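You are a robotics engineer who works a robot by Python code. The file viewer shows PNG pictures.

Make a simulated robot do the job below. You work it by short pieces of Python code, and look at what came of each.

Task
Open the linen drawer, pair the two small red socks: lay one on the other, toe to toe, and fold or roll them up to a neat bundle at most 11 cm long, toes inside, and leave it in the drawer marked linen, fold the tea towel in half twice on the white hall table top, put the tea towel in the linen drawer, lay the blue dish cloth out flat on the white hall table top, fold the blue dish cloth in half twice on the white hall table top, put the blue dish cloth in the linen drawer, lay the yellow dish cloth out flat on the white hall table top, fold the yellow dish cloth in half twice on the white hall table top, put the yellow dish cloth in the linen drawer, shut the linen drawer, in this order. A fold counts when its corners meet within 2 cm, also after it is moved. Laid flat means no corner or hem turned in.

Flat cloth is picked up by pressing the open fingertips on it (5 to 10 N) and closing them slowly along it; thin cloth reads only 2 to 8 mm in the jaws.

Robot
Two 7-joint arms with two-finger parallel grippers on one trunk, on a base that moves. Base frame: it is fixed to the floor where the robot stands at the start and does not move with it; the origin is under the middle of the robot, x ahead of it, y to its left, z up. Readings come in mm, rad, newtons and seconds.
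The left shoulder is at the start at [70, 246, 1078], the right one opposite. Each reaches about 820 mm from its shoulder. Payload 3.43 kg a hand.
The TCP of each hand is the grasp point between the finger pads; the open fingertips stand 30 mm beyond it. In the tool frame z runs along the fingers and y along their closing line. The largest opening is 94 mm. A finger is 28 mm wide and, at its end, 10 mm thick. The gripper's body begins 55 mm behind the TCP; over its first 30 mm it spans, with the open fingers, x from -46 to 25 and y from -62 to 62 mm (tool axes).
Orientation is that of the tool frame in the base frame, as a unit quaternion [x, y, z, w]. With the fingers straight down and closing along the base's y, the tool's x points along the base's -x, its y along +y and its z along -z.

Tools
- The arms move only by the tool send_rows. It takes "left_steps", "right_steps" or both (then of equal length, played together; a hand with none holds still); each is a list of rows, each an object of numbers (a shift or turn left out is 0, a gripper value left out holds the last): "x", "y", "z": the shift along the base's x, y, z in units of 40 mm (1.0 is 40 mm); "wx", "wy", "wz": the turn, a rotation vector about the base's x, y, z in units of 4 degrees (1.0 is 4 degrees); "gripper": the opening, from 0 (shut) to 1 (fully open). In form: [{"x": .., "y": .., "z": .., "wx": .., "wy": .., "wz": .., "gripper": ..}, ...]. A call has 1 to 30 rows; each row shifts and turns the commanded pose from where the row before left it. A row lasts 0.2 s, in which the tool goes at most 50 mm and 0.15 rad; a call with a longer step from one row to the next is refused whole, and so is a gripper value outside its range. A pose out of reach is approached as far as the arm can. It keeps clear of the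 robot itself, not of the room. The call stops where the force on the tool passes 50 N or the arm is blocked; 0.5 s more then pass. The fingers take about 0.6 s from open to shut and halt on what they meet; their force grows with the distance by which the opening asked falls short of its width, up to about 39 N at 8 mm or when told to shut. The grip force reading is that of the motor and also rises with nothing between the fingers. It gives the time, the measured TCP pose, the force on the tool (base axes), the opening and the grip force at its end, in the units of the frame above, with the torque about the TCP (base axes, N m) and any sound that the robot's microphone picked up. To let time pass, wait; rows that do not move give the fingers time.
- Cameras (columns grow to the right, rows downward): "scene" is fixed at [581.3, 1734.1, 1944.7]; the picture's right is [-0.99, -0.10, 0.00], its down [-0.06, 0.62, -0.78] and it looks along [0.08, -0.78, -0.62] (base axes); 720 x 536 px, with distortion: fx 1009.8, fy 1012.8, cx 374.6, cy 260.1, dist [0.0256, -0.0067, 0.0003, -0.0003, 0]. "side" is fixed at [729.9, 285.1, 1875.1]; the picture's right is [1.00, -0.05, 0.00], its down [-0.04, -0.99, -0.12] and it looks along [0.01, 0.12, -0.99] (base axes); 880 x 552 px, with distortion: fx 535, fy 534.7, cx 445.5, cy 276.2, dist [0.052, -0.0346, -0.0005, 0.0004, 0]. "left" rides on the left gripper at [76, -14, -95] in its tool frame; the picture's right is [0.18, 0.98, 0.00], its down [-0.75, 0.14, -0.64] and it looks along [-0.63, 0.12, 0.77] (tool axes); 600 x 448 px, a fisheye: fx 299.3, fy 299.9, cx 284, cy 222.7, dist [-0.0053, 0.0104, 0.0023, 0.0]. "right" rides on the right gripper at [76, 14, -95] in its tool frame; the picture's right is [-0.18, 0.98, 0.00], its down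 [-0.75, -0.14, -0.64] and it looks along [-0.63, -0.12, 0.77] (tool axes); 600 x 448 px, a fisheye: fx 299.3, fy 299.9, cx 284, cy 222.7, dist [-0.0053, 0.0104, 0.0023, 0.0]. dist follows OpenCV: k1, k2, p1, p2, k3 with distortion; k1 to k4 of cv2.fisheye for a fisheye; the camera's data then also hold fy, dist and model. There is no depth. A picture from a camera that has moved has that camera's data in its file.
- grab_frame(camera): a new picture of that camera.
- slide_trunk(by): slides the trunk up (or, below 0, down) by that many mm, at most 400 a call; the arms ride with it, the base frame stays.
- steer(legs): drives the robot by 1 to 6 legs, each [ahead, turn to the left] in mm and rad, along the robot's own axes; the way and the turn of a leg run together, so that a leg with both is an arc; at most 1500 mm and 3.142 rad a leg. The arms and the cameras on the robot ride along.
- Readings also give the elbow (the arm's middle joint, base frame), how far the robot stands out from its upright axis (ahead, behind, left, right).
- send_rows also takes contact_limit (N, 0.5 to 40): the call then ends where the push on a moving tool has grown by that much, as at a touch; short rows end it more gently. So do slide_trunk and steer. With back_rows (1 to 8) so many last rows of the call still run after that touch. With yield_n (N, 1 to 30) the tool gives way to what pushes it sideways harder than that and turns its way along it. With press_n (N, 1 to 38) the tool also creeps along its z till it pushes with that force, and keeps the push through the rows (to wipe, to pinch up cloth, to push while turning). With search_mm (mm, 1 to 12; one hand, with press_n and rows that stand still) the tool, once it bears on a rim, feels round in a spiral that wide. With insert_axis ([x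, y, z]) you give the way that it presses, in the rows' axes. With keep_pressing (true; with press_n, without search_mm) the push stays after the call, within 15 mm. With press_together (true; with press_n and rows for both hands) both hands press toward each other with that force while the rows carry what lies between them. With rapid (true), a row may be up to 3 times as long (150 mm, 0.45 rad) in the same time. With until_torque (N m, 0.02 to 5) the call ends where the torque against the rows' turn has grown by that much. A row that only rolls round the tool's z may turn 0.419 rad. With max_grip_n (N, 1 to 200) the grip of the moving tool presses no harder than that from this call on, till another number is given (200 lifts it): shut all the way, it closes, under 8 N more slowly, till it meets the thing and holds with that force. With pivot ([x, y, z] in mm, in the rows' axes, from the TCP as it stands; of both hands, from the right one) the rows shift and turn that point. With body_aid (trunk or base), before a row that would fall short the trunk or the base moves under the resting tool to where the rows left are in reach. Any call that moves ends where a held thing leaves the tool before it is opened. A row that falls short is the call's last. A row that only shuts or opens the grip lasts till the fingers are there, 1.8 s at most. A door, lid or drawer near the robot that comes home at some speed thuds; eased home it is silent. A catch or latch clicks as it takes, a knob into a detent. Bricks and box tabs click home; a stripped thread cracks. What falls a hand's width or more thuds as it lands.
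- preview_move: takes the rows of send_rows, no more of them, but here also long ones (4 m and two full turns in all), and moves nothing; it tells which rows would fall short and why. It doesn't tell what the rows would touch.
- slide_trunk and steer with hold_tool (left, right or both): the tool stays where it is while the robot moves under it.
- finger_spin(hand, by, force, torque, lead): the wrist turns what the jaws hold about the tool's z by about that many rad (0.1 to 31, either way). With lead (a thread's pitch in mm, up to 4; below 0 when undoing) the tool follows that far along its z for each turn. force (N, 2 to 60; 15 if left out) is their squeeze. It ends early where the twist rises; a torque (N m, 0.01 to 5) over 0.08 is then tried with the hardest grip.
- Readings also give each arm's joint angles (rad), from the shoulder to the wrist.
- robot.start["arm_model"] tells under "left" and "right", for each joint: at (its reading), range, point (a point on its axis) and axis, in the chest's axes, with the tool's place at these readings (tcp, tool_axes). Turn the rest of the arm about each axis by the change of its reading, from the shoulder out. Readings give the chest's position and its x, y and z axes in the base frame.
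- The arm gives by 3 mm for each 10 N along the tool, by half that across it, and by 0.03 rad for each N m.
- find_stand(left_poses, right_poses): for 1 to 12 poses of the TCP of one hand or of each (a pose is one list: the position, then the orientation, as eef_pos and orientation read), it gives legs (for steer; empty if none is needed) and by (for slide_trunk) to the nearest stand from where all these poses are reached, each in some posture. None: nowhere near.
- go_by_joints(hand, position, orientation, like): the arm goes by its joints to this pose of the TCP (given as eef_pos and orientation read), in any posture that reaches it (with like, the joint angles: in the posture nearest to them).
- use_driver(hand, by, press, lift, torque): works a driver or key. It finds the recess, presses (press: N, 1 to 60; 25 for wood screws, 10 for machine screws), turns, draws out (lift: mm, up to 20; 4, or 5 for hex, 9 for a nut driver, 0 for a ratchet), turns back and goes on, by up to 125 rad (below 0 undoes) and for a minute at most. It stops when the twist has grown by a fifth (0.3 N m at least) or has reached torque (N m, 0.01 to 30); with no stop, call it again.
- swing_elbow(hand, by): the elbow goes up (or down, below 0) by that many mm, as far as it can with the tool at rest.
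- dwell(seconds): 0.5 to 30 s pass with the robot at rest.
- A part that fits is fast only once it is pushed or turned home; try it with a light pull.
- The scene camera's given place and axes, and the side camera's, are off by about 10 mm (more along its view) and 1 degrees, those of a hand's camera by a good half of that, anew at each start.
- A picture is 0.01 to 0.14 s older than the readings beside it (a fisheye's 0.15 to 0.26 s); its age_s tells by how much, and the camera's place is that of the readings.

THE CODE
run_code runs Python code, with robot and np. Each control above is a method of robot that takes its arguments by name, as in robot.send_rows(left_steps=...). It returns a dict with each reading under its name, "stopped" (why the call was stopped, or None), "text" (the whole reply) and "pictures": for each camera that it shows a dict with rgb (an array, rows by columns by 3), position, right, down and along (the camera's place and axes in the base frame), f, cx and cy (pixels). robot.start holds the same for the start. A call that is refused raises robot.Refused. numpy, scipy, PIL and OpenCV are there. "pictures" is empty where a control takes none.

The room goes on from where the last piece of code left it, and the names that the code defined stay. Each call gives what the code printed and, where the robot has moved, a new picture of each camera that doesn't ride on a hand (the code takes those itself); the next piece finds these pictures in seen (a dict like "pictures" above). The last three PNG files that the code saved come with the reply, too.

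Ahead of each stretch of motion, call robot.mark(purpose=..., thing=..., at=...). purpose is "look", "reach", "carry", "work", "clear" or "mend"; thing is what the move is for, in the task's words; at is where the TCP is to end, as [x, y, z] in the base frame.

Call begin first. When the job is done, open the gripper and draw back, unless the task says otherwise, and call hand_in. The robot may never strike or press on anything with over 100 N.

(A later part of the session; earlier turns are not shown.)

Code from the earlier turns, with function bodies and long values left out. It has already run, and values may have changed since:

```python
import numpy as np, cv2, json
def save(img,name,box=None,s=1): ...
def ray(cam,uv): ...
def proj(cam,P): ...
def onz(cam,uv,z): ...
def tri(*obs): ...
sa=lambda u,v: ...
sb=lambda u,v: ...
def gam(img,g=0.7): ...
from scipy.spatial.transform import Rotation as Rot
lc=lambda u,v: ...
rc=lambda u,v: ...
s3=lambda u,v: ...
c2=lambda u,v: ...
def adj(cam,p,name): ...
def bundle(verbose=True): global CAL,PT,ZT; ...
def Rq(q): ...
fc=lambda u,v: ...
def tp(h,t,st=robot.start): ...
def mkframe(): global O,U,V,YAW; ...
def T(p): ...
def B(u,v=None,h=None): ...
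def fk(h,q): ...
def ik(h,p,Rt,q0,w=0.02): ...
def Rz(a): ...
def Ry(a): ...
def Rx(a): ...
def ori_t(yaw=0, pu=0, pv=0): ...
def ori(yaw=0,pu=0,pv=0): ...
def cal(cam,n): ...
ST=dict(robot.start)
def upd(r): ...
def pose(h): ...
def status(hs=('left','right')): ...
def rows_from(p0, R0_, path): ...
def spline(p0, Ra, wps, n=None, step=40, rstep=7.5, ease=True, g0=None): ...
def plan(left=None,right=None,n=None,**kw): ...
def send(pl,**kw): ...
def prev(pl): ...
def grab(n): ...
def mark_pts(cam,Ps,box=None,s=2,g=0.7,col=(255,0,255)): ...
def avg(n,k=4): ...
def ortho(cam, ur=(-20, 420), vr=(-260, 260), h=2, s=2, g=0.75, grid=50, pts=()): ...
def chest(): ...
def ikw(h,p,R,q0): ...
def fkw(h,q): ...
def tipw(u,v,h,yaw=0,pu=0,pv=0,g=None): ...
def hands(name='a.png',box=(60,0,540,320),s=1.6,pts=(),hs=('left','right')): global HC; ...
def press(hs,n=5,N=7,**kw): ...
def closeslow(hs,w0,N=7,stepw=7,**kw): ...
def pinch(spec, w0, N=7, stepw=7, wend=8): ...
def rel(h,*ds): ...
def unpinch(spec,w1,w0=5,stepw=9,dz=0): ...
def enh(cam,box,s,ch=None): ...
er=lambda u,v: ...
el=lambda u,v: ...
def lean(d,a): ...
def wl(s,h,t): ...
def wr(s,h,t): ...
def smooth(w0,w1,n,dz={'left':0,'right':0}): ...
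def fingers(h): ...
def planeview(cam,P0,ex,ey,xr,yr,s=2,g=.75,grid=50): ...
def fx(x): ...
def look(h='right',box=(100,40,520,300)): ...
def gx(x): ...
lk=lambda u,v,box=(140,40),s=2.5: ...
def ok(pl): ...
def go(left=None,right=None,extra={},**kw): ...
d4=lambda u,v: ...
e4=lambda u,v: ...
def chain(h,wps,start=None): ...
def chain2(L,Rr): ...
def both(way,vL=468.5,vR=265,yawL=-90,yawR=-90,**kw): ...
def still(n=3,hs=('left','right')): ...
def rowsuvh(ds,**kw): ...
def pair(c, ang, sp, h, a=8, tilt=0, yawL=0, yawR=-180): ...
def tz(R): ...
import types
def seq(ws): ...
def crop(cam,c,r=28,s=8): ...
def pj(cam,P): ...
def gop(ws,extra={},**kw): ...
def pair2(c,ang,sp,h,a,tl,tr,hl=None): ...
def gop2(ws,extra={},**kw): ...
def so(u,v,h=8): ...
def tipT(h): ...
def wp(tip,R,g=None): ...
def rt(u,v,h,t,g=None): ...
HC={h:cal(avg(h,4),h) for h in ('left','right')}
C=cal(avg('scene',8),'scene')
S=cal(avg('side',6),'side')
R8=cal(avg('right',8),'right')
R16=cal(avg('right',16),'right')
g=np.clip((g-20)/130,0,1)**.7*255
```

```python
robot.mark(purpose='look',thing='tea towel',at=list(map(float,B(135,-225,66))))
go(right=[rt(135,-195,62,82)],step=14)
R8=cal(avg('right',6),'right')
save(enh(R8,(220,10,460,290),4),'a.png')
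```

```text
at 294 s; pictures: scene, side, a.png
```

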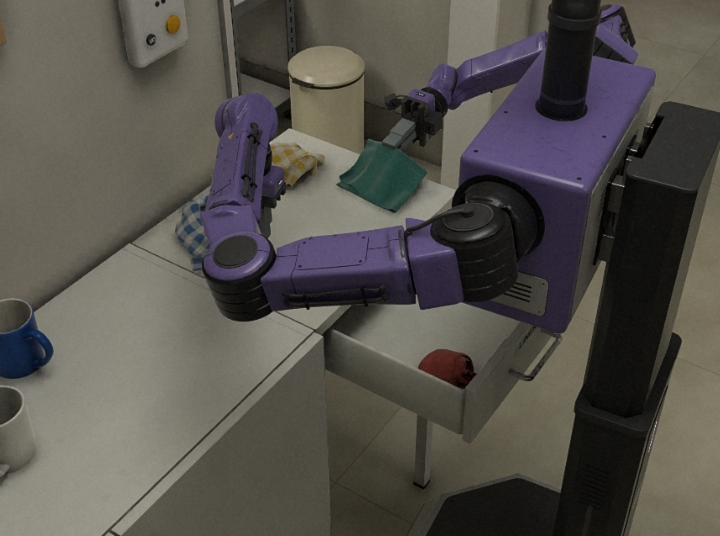

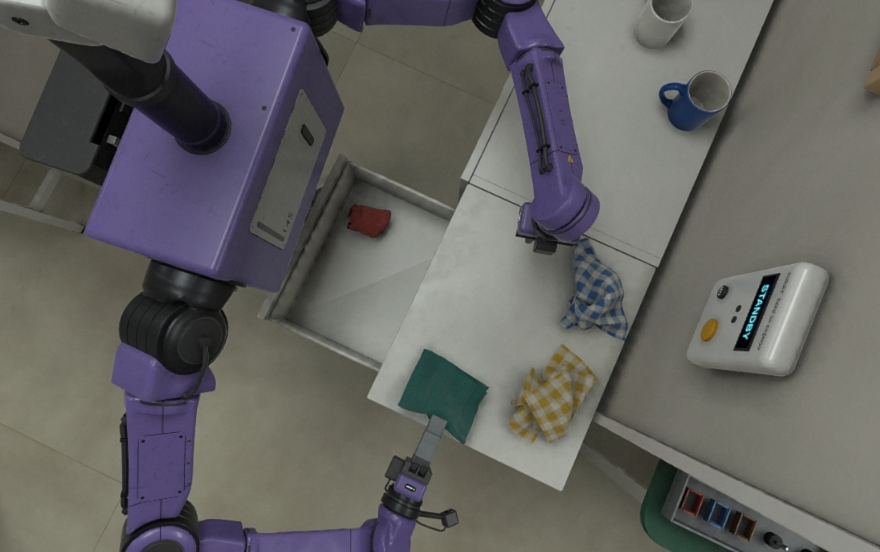

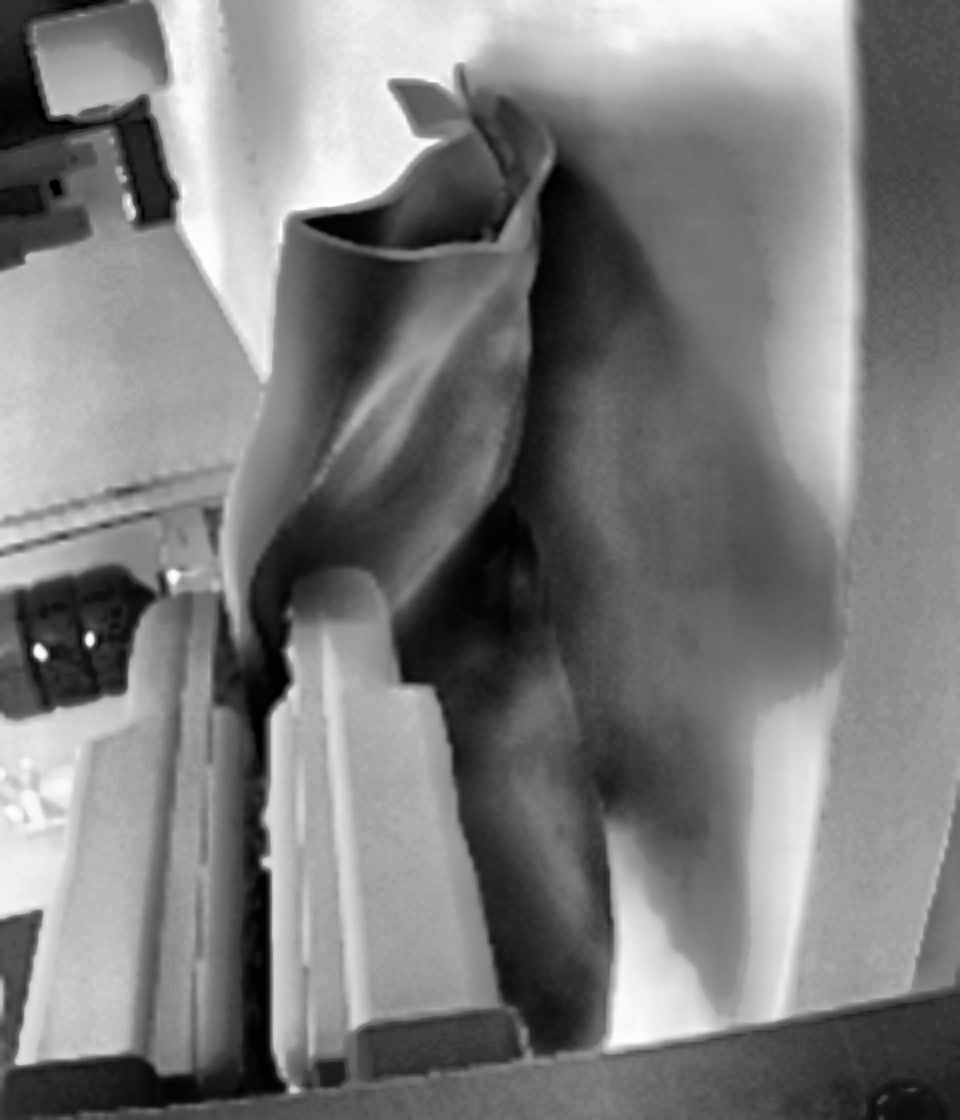

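```python
S=cal(avg('side',6),'side');C=cal(avg('scene',8),'scene')
print(T(R8['position']).round(1))
f=lambda x,y:(220+x/4-.4,10+y/4-.4)
for nm,p in [('LR',f(460,64)),('TR',f(499,97)),('touch',f(553,150))]:
    print(nm,[T(onz(R8,p,ZT+h)).round(1).tolist() for h in (3,4,5)])
def onv(cam,p,v):
    d=ray(cam,p);o=cam['position'];return T(o+d*((v-T(o)[1])/(d@V))).round(1)
print('crest',[onv(R8,f(290,215),v).tolist() for v in (-205,-215,-225)],'kink',[onv(R8,f(503,250),v).tolist() for v in (-195,-205,-215)])
save(np.hstack([ortho(S,(40,220),(-240,-80),h=6,s=4.5),ortho(S,(40,220),(-240,-80),h=60,s=4.5)]),'a.png')
save(enh(C,(320,125,440,225),8),'b.png')
```

```text
[ 213.7 -322.5   67.7]
LR [[198.5, -105.7, 3.0], [198.7, -109.1, 4.0], [199.0, -112.4, 5.0]]
TR [[193.5, -125.1, 3.0], [193.8, -128.1, 4.0], [194.1, -131.2, 5.0]]
touch [[186.7, -147.5, 3.0], [187.2, -150.2, 4.0], [187.6, -152.9, 5.0]]
crest [[193.1, -205.0, 51.5], [194.8, -215.0, 52.9], [196.6, -225.0, 54.3]] kink [[183.4, -195.0, 27.6], [185.8, -205.0, 30.8], [188.2, -215.0, 33.9]]
at 294 s; pictures: a.png, b.png
```

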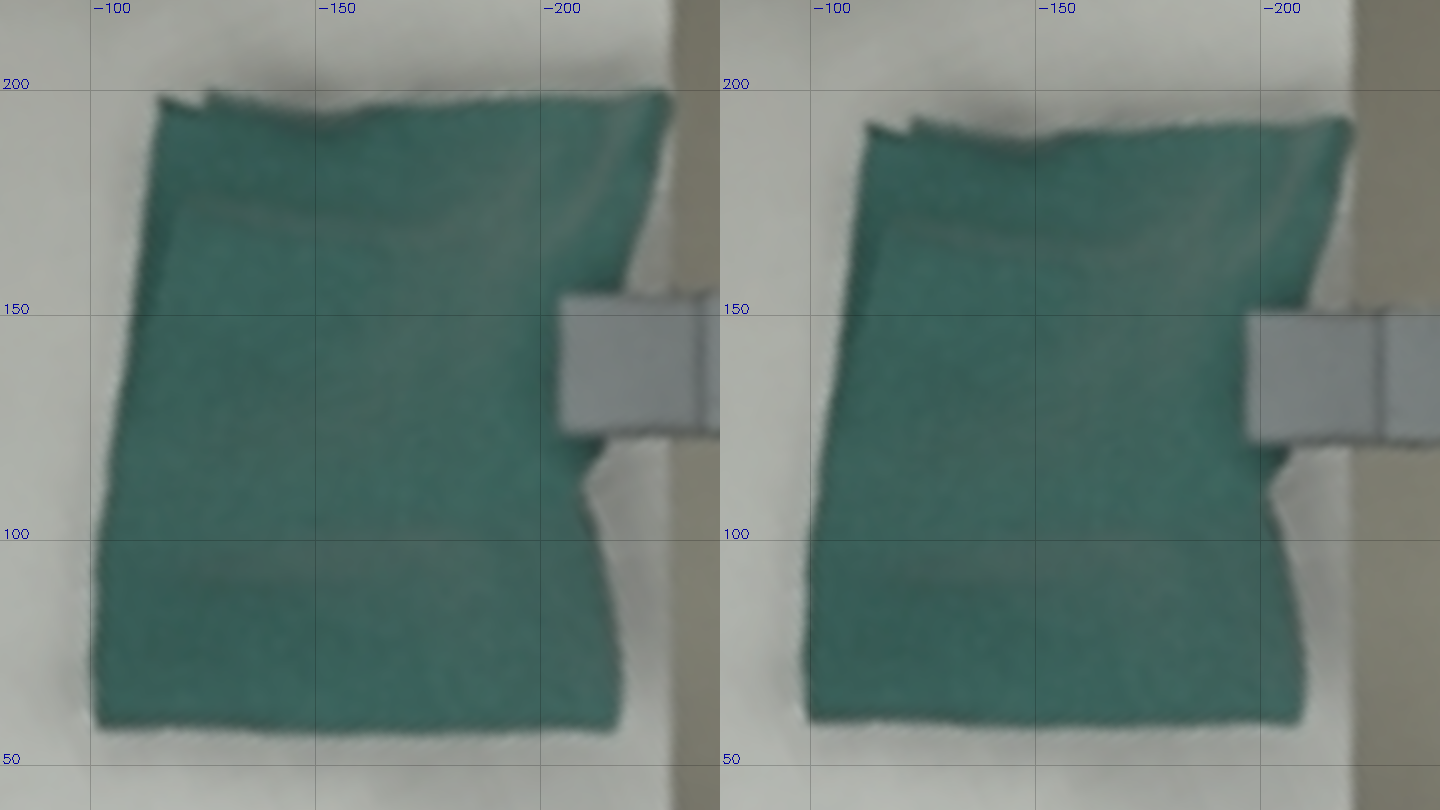

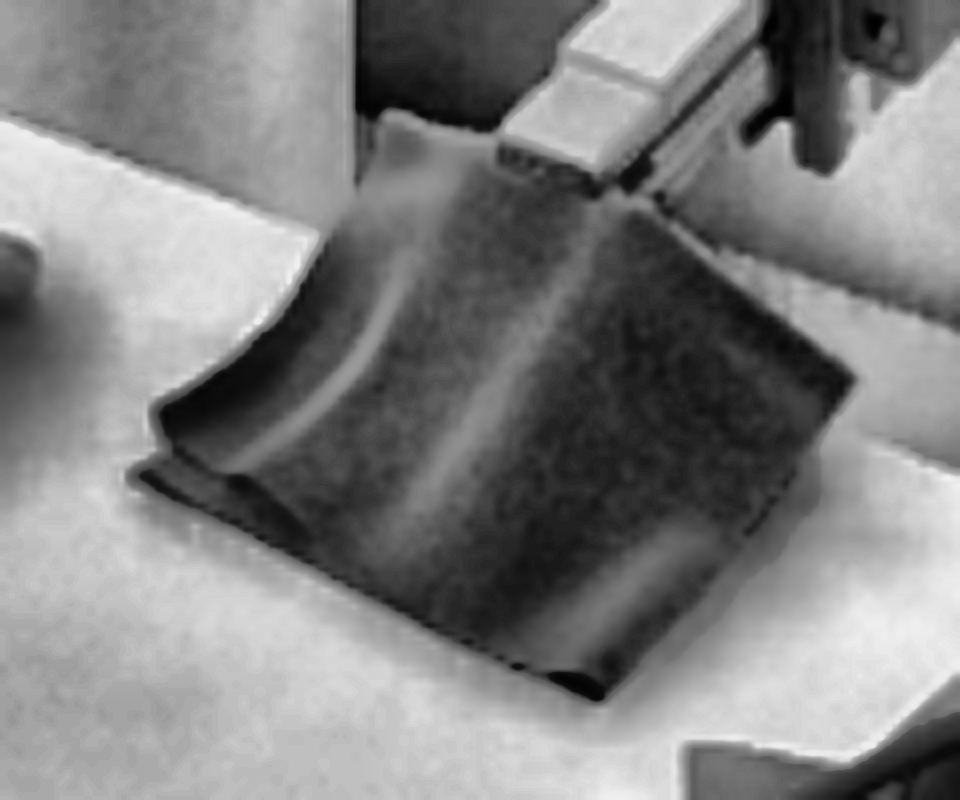

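```python
robot.mark(purpose='mend',thing='tea towel',at=list(map(float,B(198,-120,45))))
go(right=[rt(135,-202,17.5,72)],step=16)
t0=tipT('right');Rq=pose('right')[1];n72=np.array([0,np.cos(np.radians(72)),np.sin(np.radians(72))])
send(plan(right=[wp(t0+n72*3,Rq,13),wp(t0+n72*6,Rq,19)],n=2))
go(right=[rt(135,-232,26,72,20),rt(150,-228,60,55,22),tipw(200,-150,70,-130,0,15,22)],step=30)
print(ST['text'][-900:] if 'text' in ST else [k for k in ST])
```

```text
Traceback (most recent call last):
  File "code127", line 4, in <module>
    send(plan(right=[wp(t0+n72*3,Rq,13),wp(t0+n72*6,Rq,19)],n=2))
         ~~~~^^^^^^^^^^^^^^^^^^^^^^^^^^^^^^^^^^^^^^^^^^^^^^^^^^^
  File "code9", line 52, in plan
    return {h+'_steps':rows_from(*pose(h),spline(*pose(h),w,n=n,**kw)) for h,w in W.items()}
                                  ~~~~^^^
  File "code9", line 12, in pose
    def pose(h): return np.array(ST[h+'_eef_pos'],float),Rq(ST[h+'_orientation'])
                                                         ~~^^^^^^^^^^^^^^^^^^^^^^
TypeError: 'numpy.ndarray' object is not callable
at 295 s; pictures: scene, side
```

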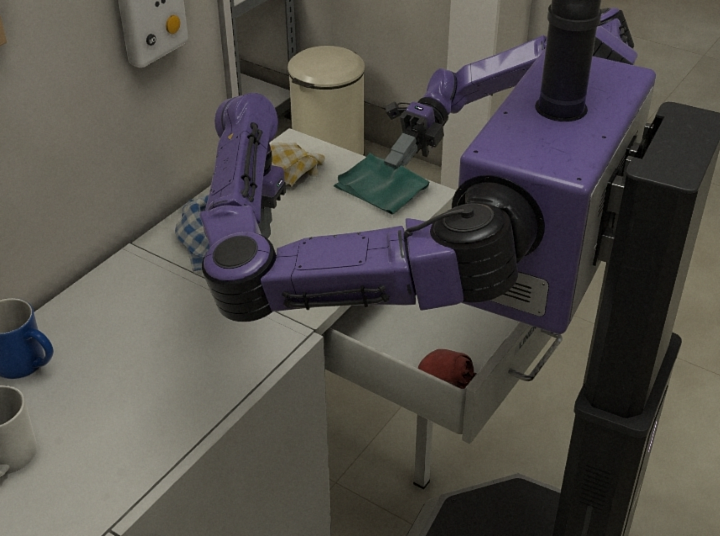

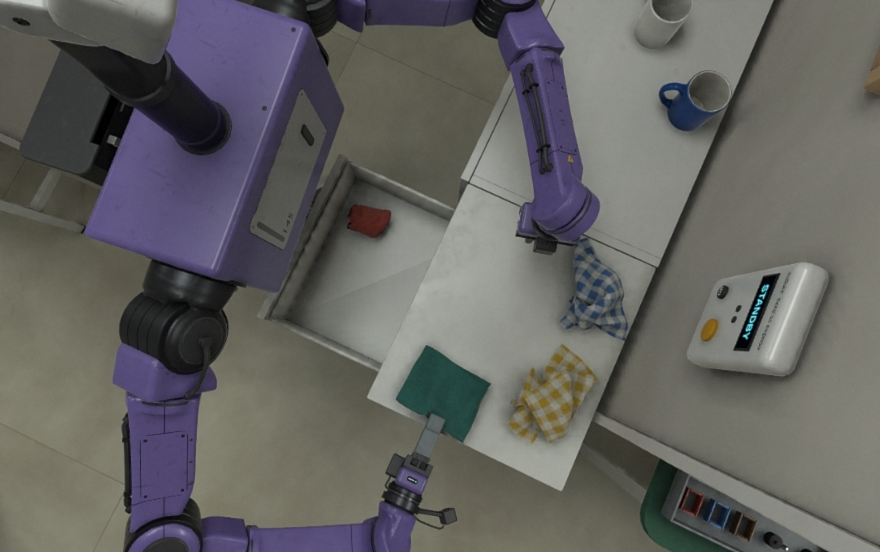

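```python
def Rq(q): return Rot.from_quat(q).as_matrix()
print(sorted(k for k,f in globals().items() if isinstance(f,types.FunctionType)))
status(['right'])
R8=cal(avg('right',8),'right');S=cal(avg('side',6),'side');C=cal(avg('scene',8),'scene')
save(np.hstack([crop(R8,(242,48),24,12),crop(C,(338,183),12,24),crop(S,so(198,-112),12,24)]),'a.png')
print([k for k in ST])
```

```text
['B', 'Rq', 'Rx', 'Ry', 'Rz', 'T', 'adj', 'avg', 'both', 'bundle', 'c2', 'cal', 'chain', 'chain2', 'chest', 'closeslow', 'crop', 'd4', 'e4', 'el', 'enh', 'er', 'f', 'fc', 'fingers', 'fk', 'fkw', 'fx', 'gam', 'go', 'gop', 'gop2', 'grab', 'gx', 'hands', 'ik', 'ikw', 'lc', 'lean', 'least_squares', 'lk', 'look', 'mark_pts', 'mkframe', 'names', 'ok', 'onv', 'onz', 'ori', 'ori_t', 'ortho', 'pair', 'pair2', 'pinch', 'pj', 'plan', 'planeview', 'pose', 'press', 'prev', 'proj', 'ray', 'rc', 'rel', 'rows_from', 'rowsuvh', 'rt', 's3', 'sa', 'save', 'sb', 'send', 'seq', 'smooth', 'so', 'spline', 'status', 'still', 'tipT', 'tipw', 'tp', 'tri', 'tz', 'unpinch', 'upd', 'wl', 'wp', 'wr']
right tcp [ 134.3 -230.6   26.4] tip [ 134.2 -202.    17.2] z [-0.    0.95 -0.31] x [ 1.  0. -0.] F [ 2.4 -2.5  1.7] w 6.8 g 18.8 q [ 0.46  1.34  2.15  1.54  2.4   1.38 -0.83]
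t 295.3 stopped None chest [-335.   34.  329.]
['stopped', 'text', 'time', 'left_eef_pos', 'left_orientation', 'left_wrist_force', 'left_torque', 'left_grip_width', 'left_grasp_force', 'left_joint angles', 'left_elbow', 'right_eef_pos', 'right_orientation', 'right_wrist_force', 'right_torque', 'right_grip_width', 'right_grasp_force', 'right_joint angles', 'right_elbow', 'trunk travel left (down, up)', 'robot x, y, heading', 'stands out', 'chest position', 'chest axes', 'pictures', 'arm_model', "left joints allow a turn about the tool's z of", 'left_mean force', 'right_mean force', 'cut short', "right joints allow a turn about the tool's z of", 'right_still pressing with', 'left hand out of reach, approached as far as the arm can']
at 295 s; pictures: a.png
```

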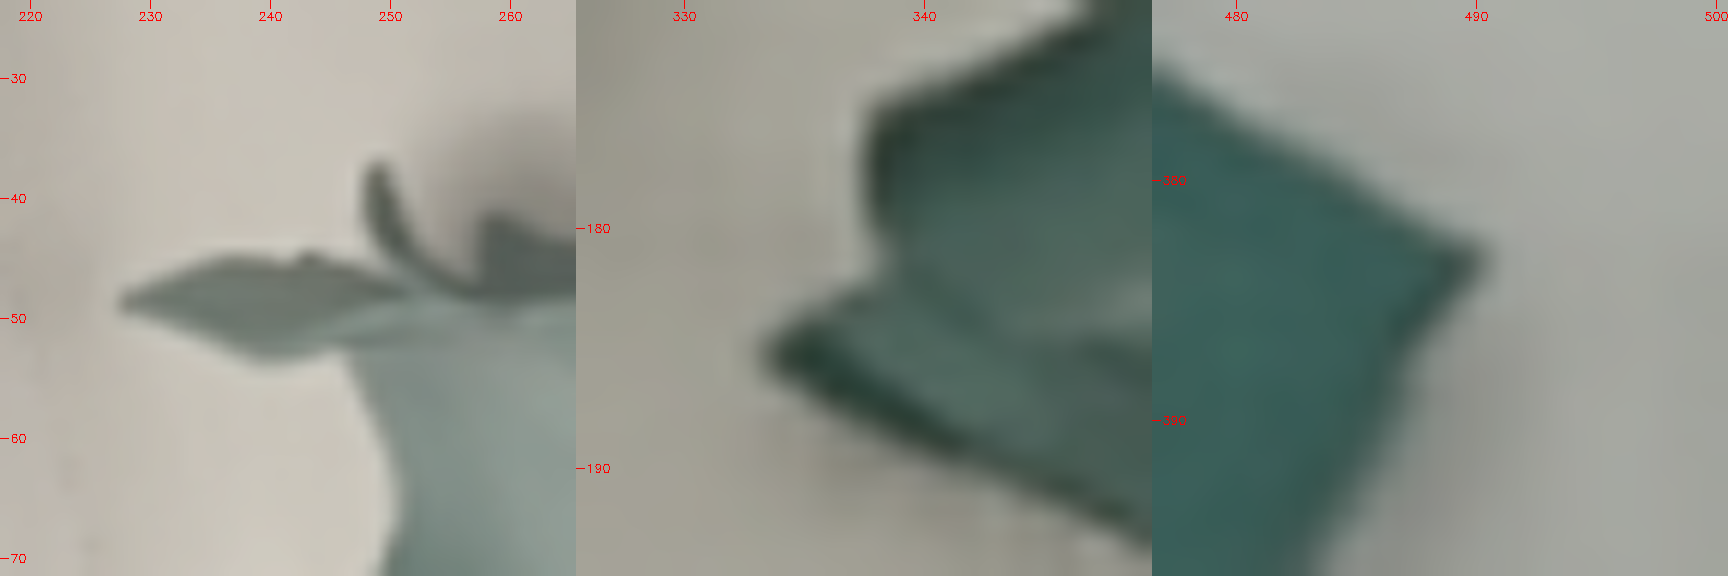

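```python
def rel_open(h,w1,side=+1,n=2):
    # open to w1 with one finger standing still: the TCP goes along +-tool y
    p,R=pose(h);w0=ST[h+'_grip_width'];y=R[:,1]*side
    return [(p+y*(w-w0)/2,R,w) for w in np.linspace(w0,w1,n+1)[1:]]
def upside(h): return 1 if pose(h)[1][2,1]>0 else -1
send(plan(right=rel_open('right',19,upside('right')),n=2))
go(right=[rt(135,-232,26,72,20),rt(150,-228,62,55,22),tipw(185,-165,75,-140,0,20,22),tipw(203,-128,50,-90,g=22)],step=30,rstep=8)
status(['right'])
r=upd(robot.steer(legs=[[-80,-0.087]],hold_tool='right'))
status(['left','right']);print(ST['robot x, y, heading'],ST['stands out'],ST['trunk travel left (down, up)'])
HC={h:cal(avg(h,4),h) for h in ('left','right')};C=cal(avg('scene',6),'scene')
save(enh(HC['right'],(150,60,420,280),4),'a.png')
```

```text
right tcp [ 203.2 -129.4   79.4] tip [ 203.3 -129.3   49.4] z [ 0.  0. -1.] x [-0.01  1.    0.  ] F [-0.2 -0.2  0.4] w 22.0 g 0.1 q [ 1.33  0.91  1.7   1.75  0.82  1.86 -1.21]
t 300.6 stopped None chest [-335.   34.  329.]
left tcp [ 91.5 120.3 109.7] tip [ 91.5 120.3  79.7] z [ 0.  0. -1.] x [-0.17  0.99  0.  ] F [ 0.2 -1.1 -1.1] w 17.6 g 0.0 q [ 1.36  0.5   1.74  1.63 -1.07 -2.03  0.35]
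right tcp [ 204.6 -129.1   80.2] tip [ 204.8 -129.1   50.2] z [ 0. -0. -1.] x [-0.  1. -0.] F [-0.4 -0.2  0. ] w 22.0 g 0.1 q [ 1.41  0.52  1.66  1.2   0.84  1.85 -1.45]
t 303.2 stopped None chest [-413.   28.  328.]
[322.4, 590.1, -0.439] [660.0, 270.0, 430.0, 440.0] [-755.0, 85.0]
at 303 s; pictures: scene, side, a.png
```

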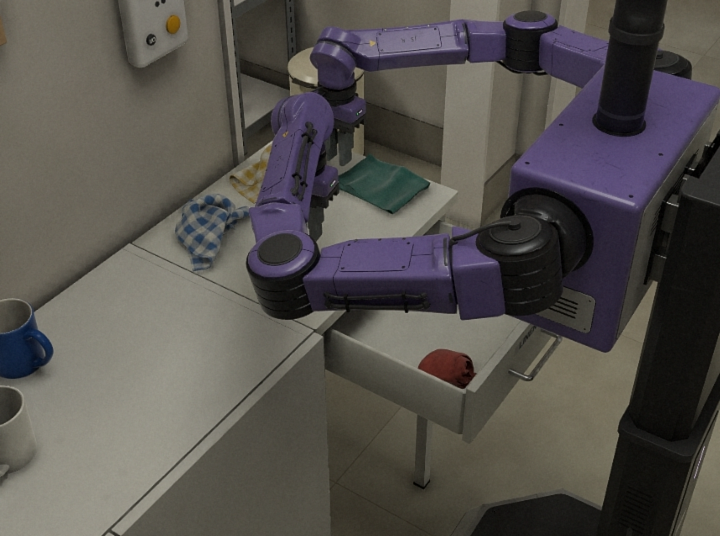

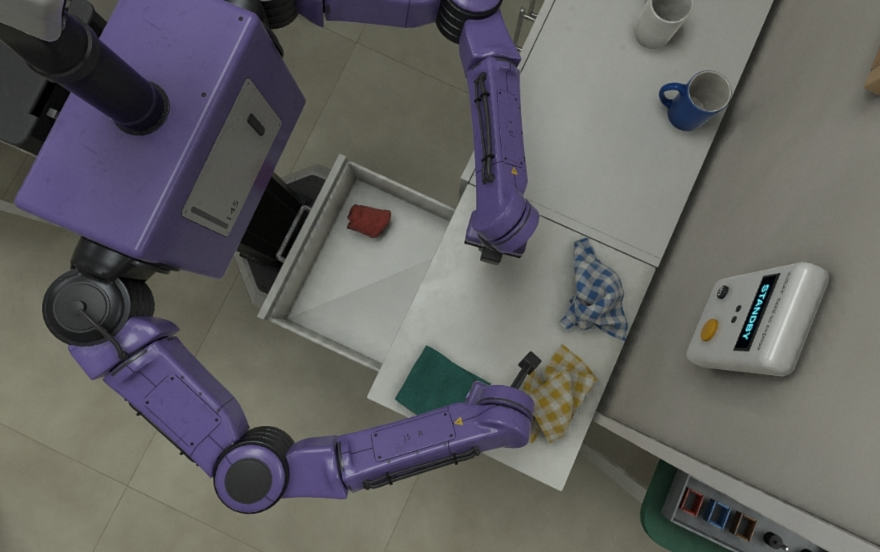

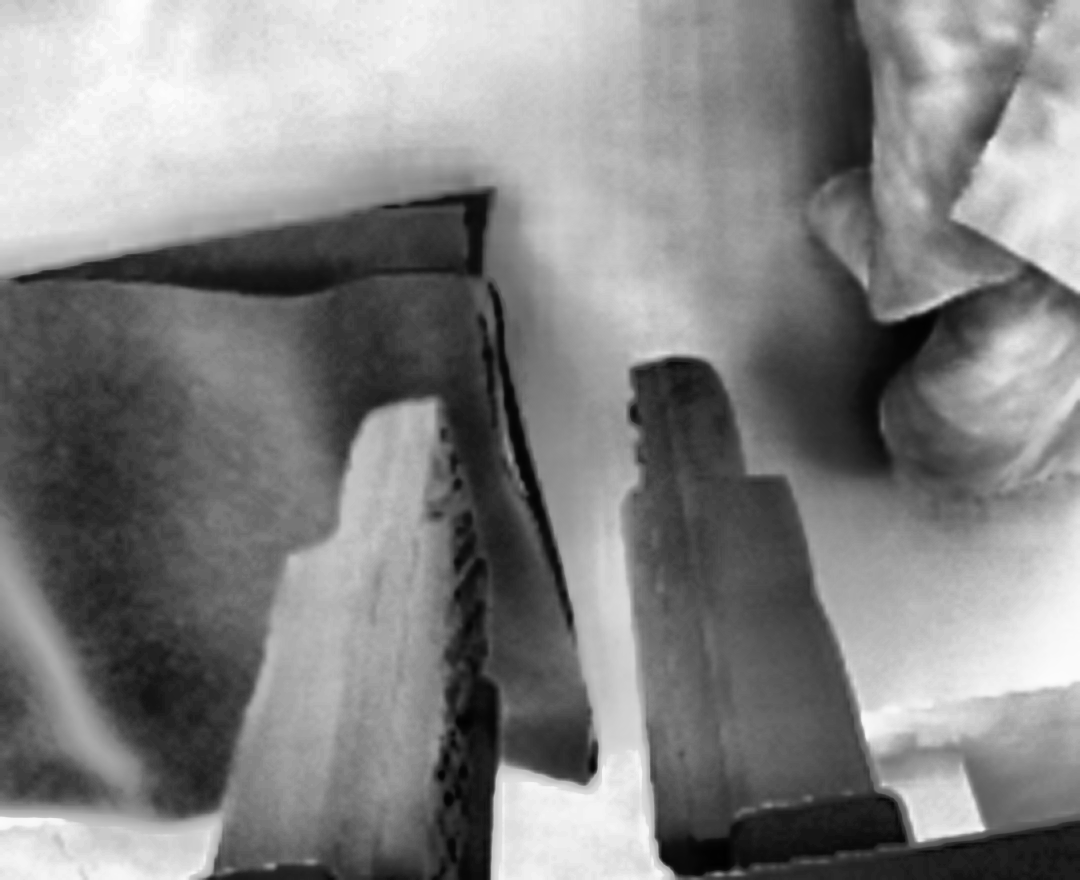

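```python
R8=cal(avg('right',8),'right');C=cal(avg('scene',8),'scene')
save(np.hstack([crop(R8,(270,130),34,12),crop(C,(341,181),17,24)]),'a.png')
print(T(R8['position']).round(1))
for nm,p in [('LR',(273.3,107)),('LL',(266,111.5)),('TL',(272,130))]:
    print(nm,[T(onz(R8,p,ZT+h)).round(1).tolist() for h in (5,10,21)])
print(np.round(pj(C,B(198,-120,21)),1),np.round(pj(C,B(198,-110,5)),1))
```

```text
[217.6 -51.8 177. ]
LR [[201.4, -105.8, 5.0], [201.9, -104.3, 10.0], [202.9, -100.8, 21.0]]
LL [[196.6, -107.8, 5.0], [197.2, -106.1, 10.0], [198.5, -102.6, 21.0]]
TL [[197.6, -120.4, 5.0], [198.2, -118.4, 10.0], [199.4, -114.0, 21.0]]
[338.2 175.9] [335.3 185.4]
at 303 s; pictures: a.png
```

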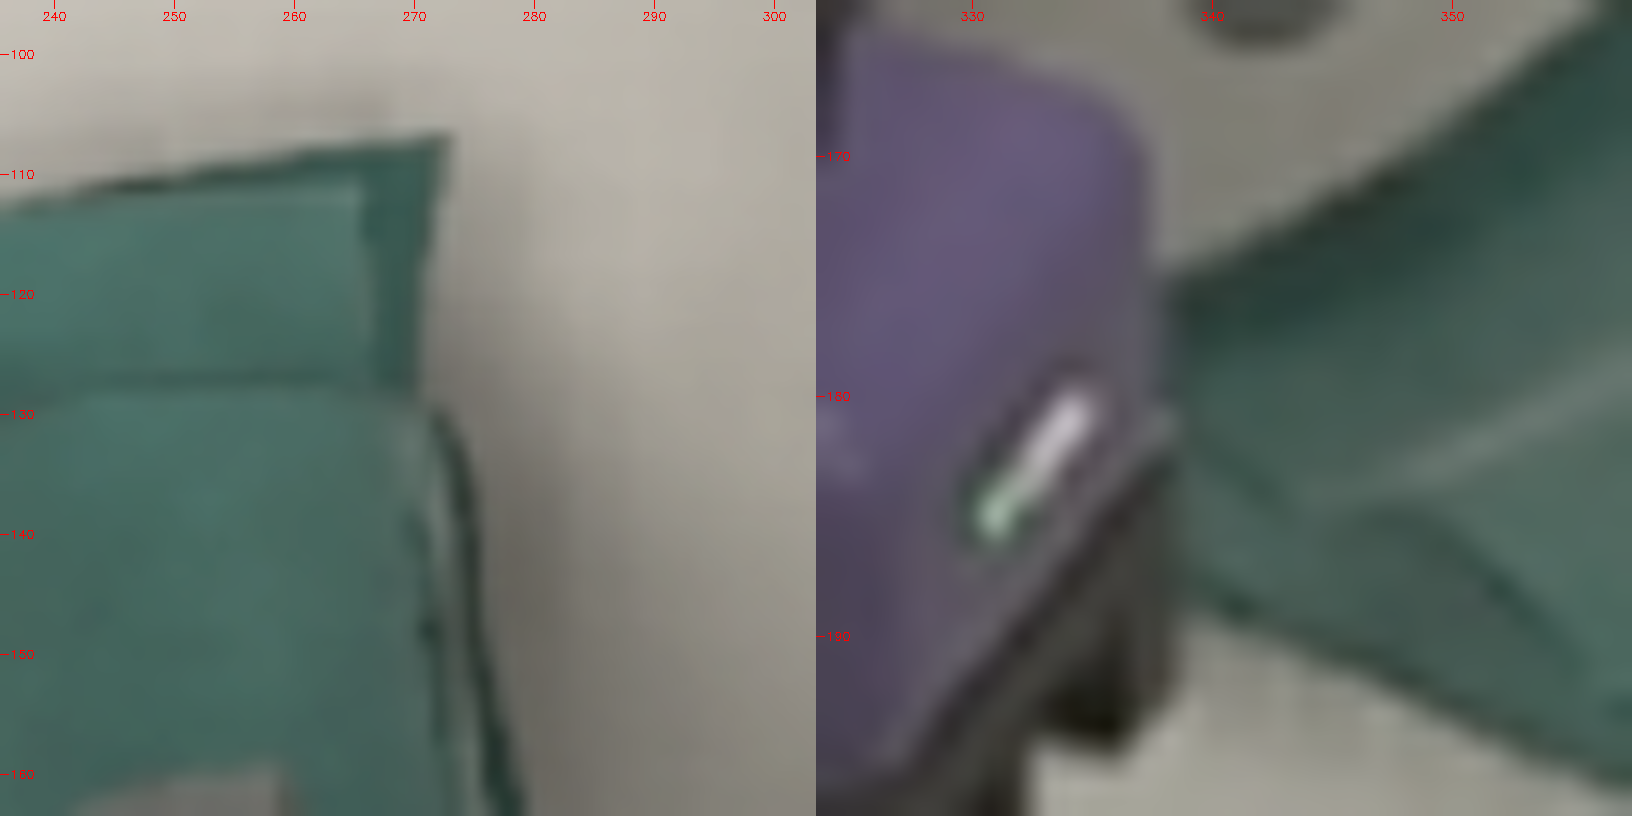

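```python
go(right=[tipw(204.5,-130,26,-90),tipw(204.5,-130,13,-90)],step=14)
status(['right'])
send(plan(right=[tipw(201.5,-130,13,-90,g=13),tipw(198.5,-130,13,-90,g=0),tipw(198.4,-130,13,-90,g=0)],n=4))
status(['right'])
R8=cal(avg('right',3),'right');save(enh(R8,(200,90,380,240),5),'a.png')
W=[tipw(185,-135,70,-90),tipw(160,-135,160,-130,pu=5),tipw(140,-128,280,-205,pu=15),tipw(130,-120,395,-270,pu=30)]
print(chain('right',W))
```

```text
right tcp [ 204.5 -129.9   42.5] tip [ 204.6 -130.    12.5] z [ 0. -0. -1.] x [-0.  1. -0.] F [ 0.2 -0.2  1.1] w 22.0 g 0.0 q [ 1.34  0.51  1.66  1.17  0.84  1.78 -1.43]
t 304.2 stopped None chest [-413.   28.  328.]
right tcp [ 198.7 -130.3   42.9] tip [ 198.8 -130.3   12.9] z [ 0. -0. -1.] x [-0.  1. -0.] F [-0.   0.2  0.2] w 1.4 g 39.5 q [ 1.34  0.53  1.66  1.21  0.84  1.78 -1.41]
t 305.3 stopped None chest [-413.   28.  328.]
every row is in reach
at 305 s; pictures: scene, side, a.png
```

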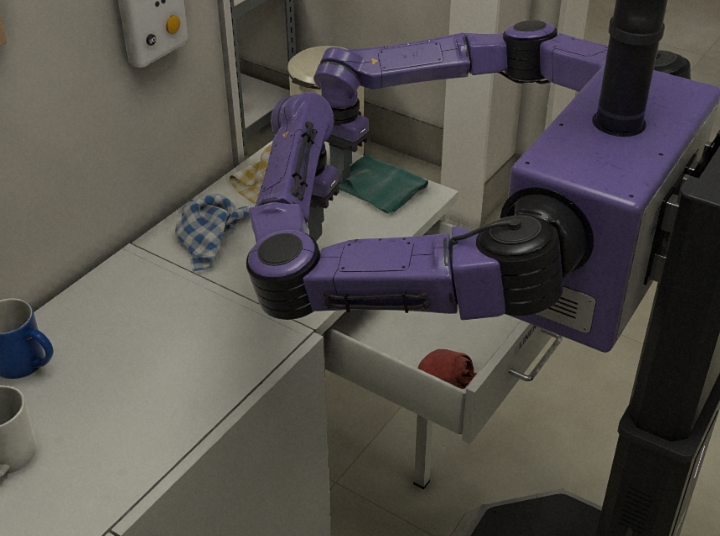

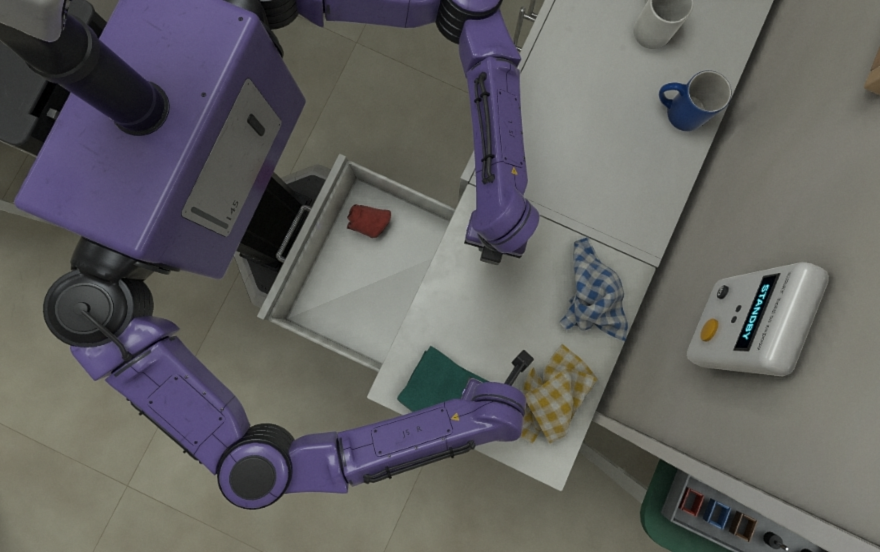

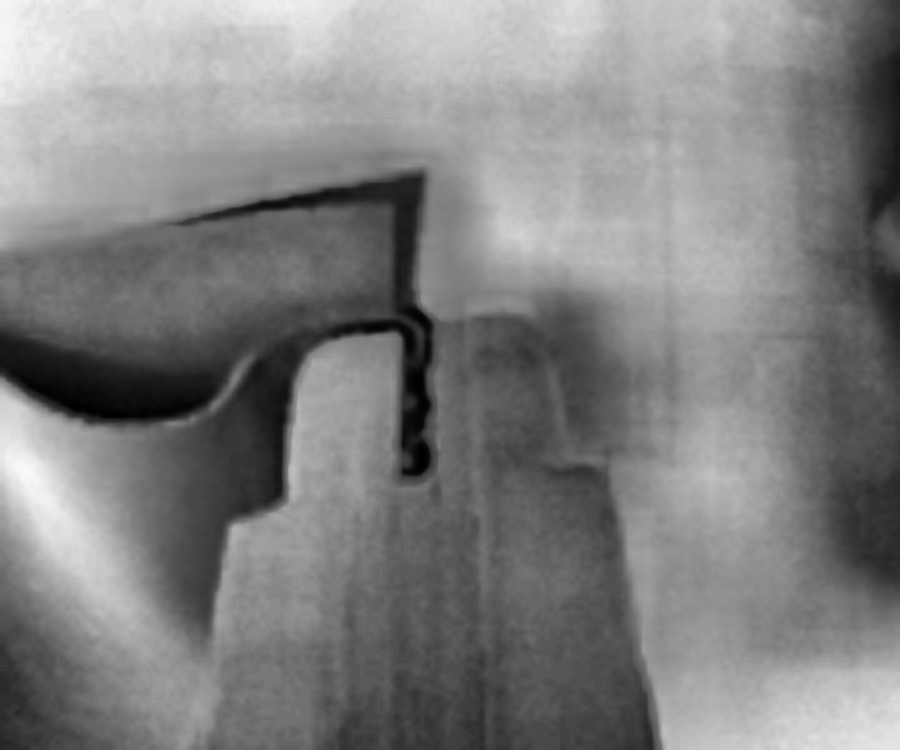

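```python
robot.mark(purpose='mend',thing='tea towel',at=list(map(float,B(115,-120,420))))
go(right=W,left=[tipw(110,130,130,-88,0,-35,40),tipw(130,90,180,-90,0,-85,50)],rstep=8.3)
upd(robot.dwell(seconds=.8))
status(['left','right'])
HC={h:cal(avg(h,3),h) for h in ('left','right')};C=cal(avg('scene',6),'scene');S=cal(avg('side',3),'side')
save(np.hstack([mark_pts(HC[h],[],(0,0,600,448),1.4) for h in HC]),'a.png')
save(enh(C,(240,10,440,260),4),'b.png')
```

```text
left tcp [129.9 120.  183. ] tip [129.9  90.1 180.4] z [ 0.   -1.   -0.09] x [ 0.    0.09 -1.  ] F [ 2.7  0.7 -1.5] w 49.7 g 0.0 q [ 0.89  0.74  2.17  1.49 -0.28 -1.21 -1.13]
right tcp [ 115.1 -120.   421.6] tip [ 130.1 -120.1  395.6] z [ 0.5  -0.   -0.87] x [-0. -1.  0.] F [ 0.1 -0.3  0.4] w 1.4 g 39.1 q [1.79 0.68 2.07 1.74 0.4  2.48 1.6 ]
t 312.3 stopped None chest [-413.   28.  328.]
at 314 s; pictures: scene, side, a.png, b.png
```

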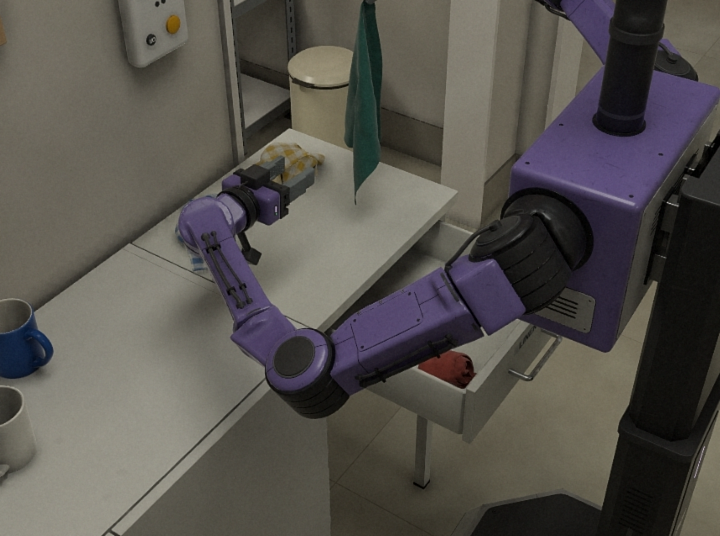

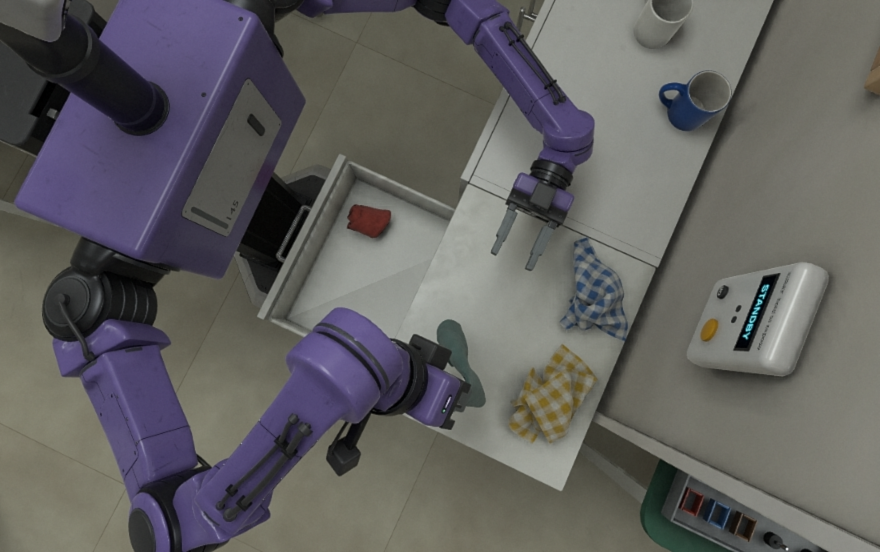

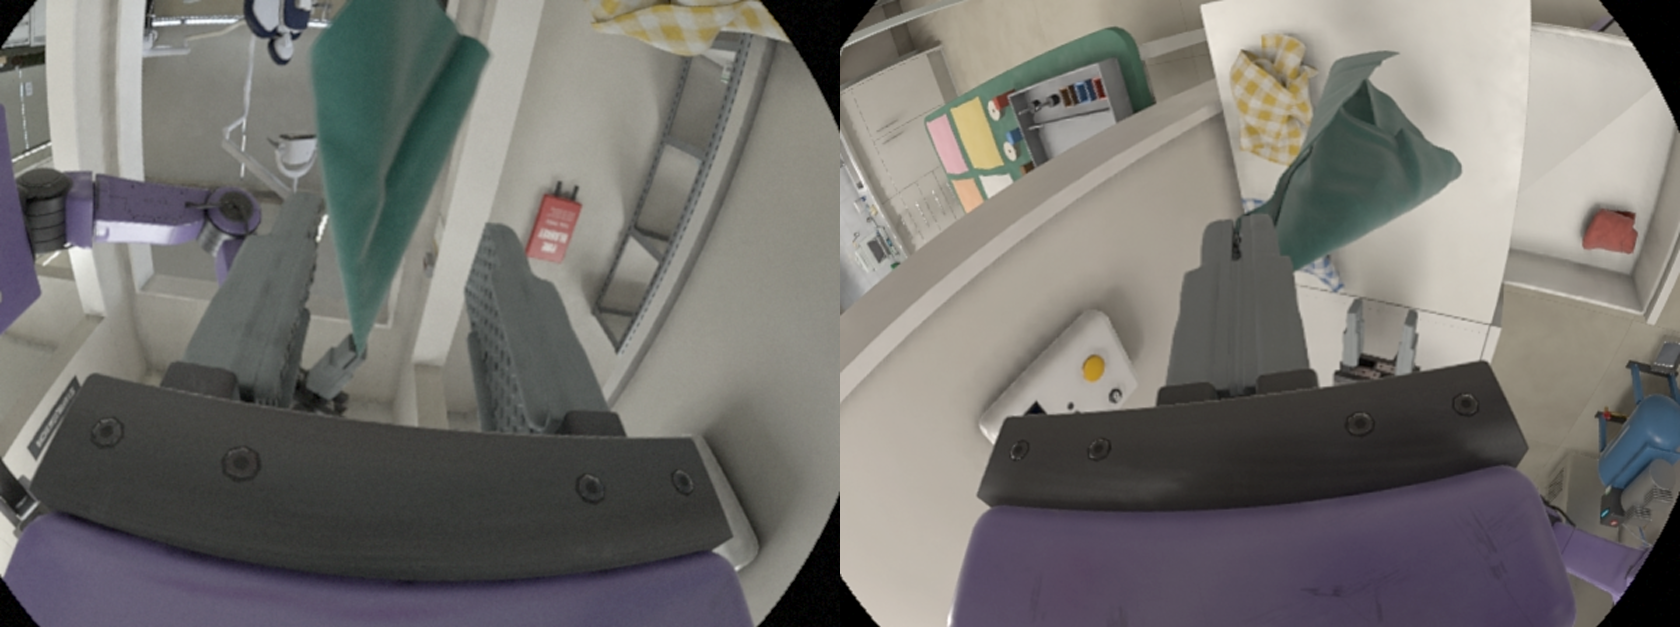

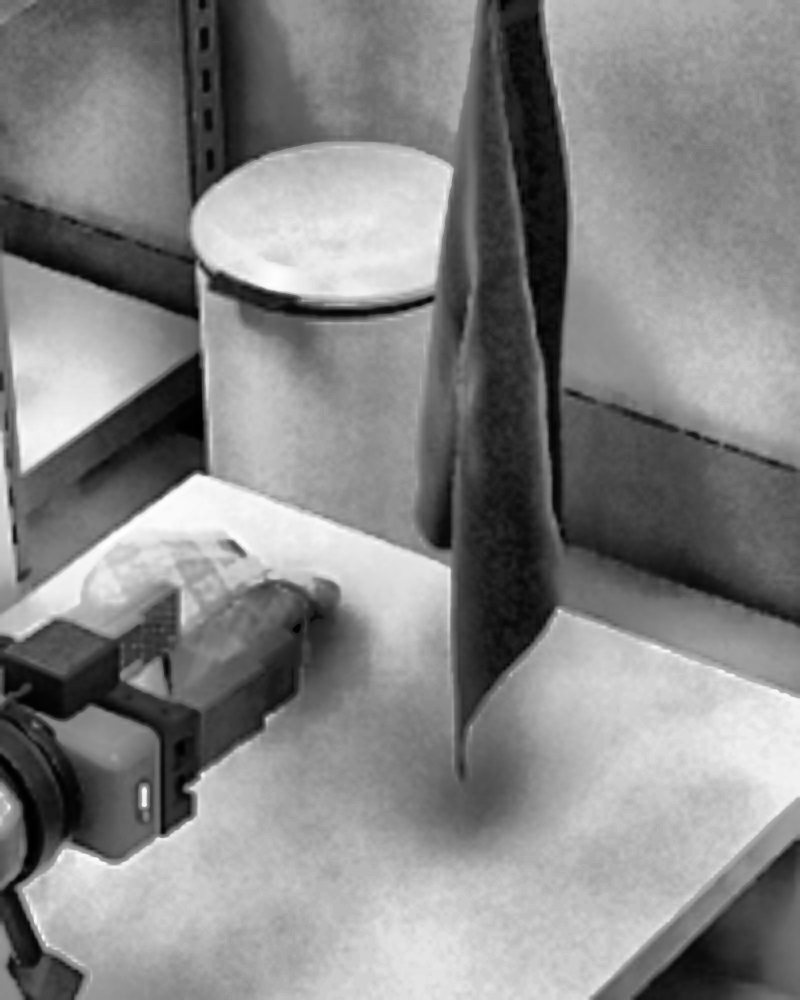

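```python
R8=cal(avg('right',6),'right');L8=cal(avg('left',6),'left')
save(np.hstack([enh(R8,(260,10,470,210),4.5),enh(L8,(180,0,380,260),900/260)]),'a.png')
print(T(R8['position']).round(),T(L8['position']).round())
save(np.hstack([planeview(L8,B(0,-100,0),U,np.array([0,0,1.]),(30,260),(60,420),s=2.5),planeview(C,B(0,-100,0),U,np.array([0,0,1.]),(30,260),(60,420),s=2.5)]),'b.png')
save(enh(S,(410,300,520,430),7),'c.png')
```

```text
[  55. -198.  499.] [120. 209. 124.]
at 314 s; pictures: a.png, b.png, c.png
```

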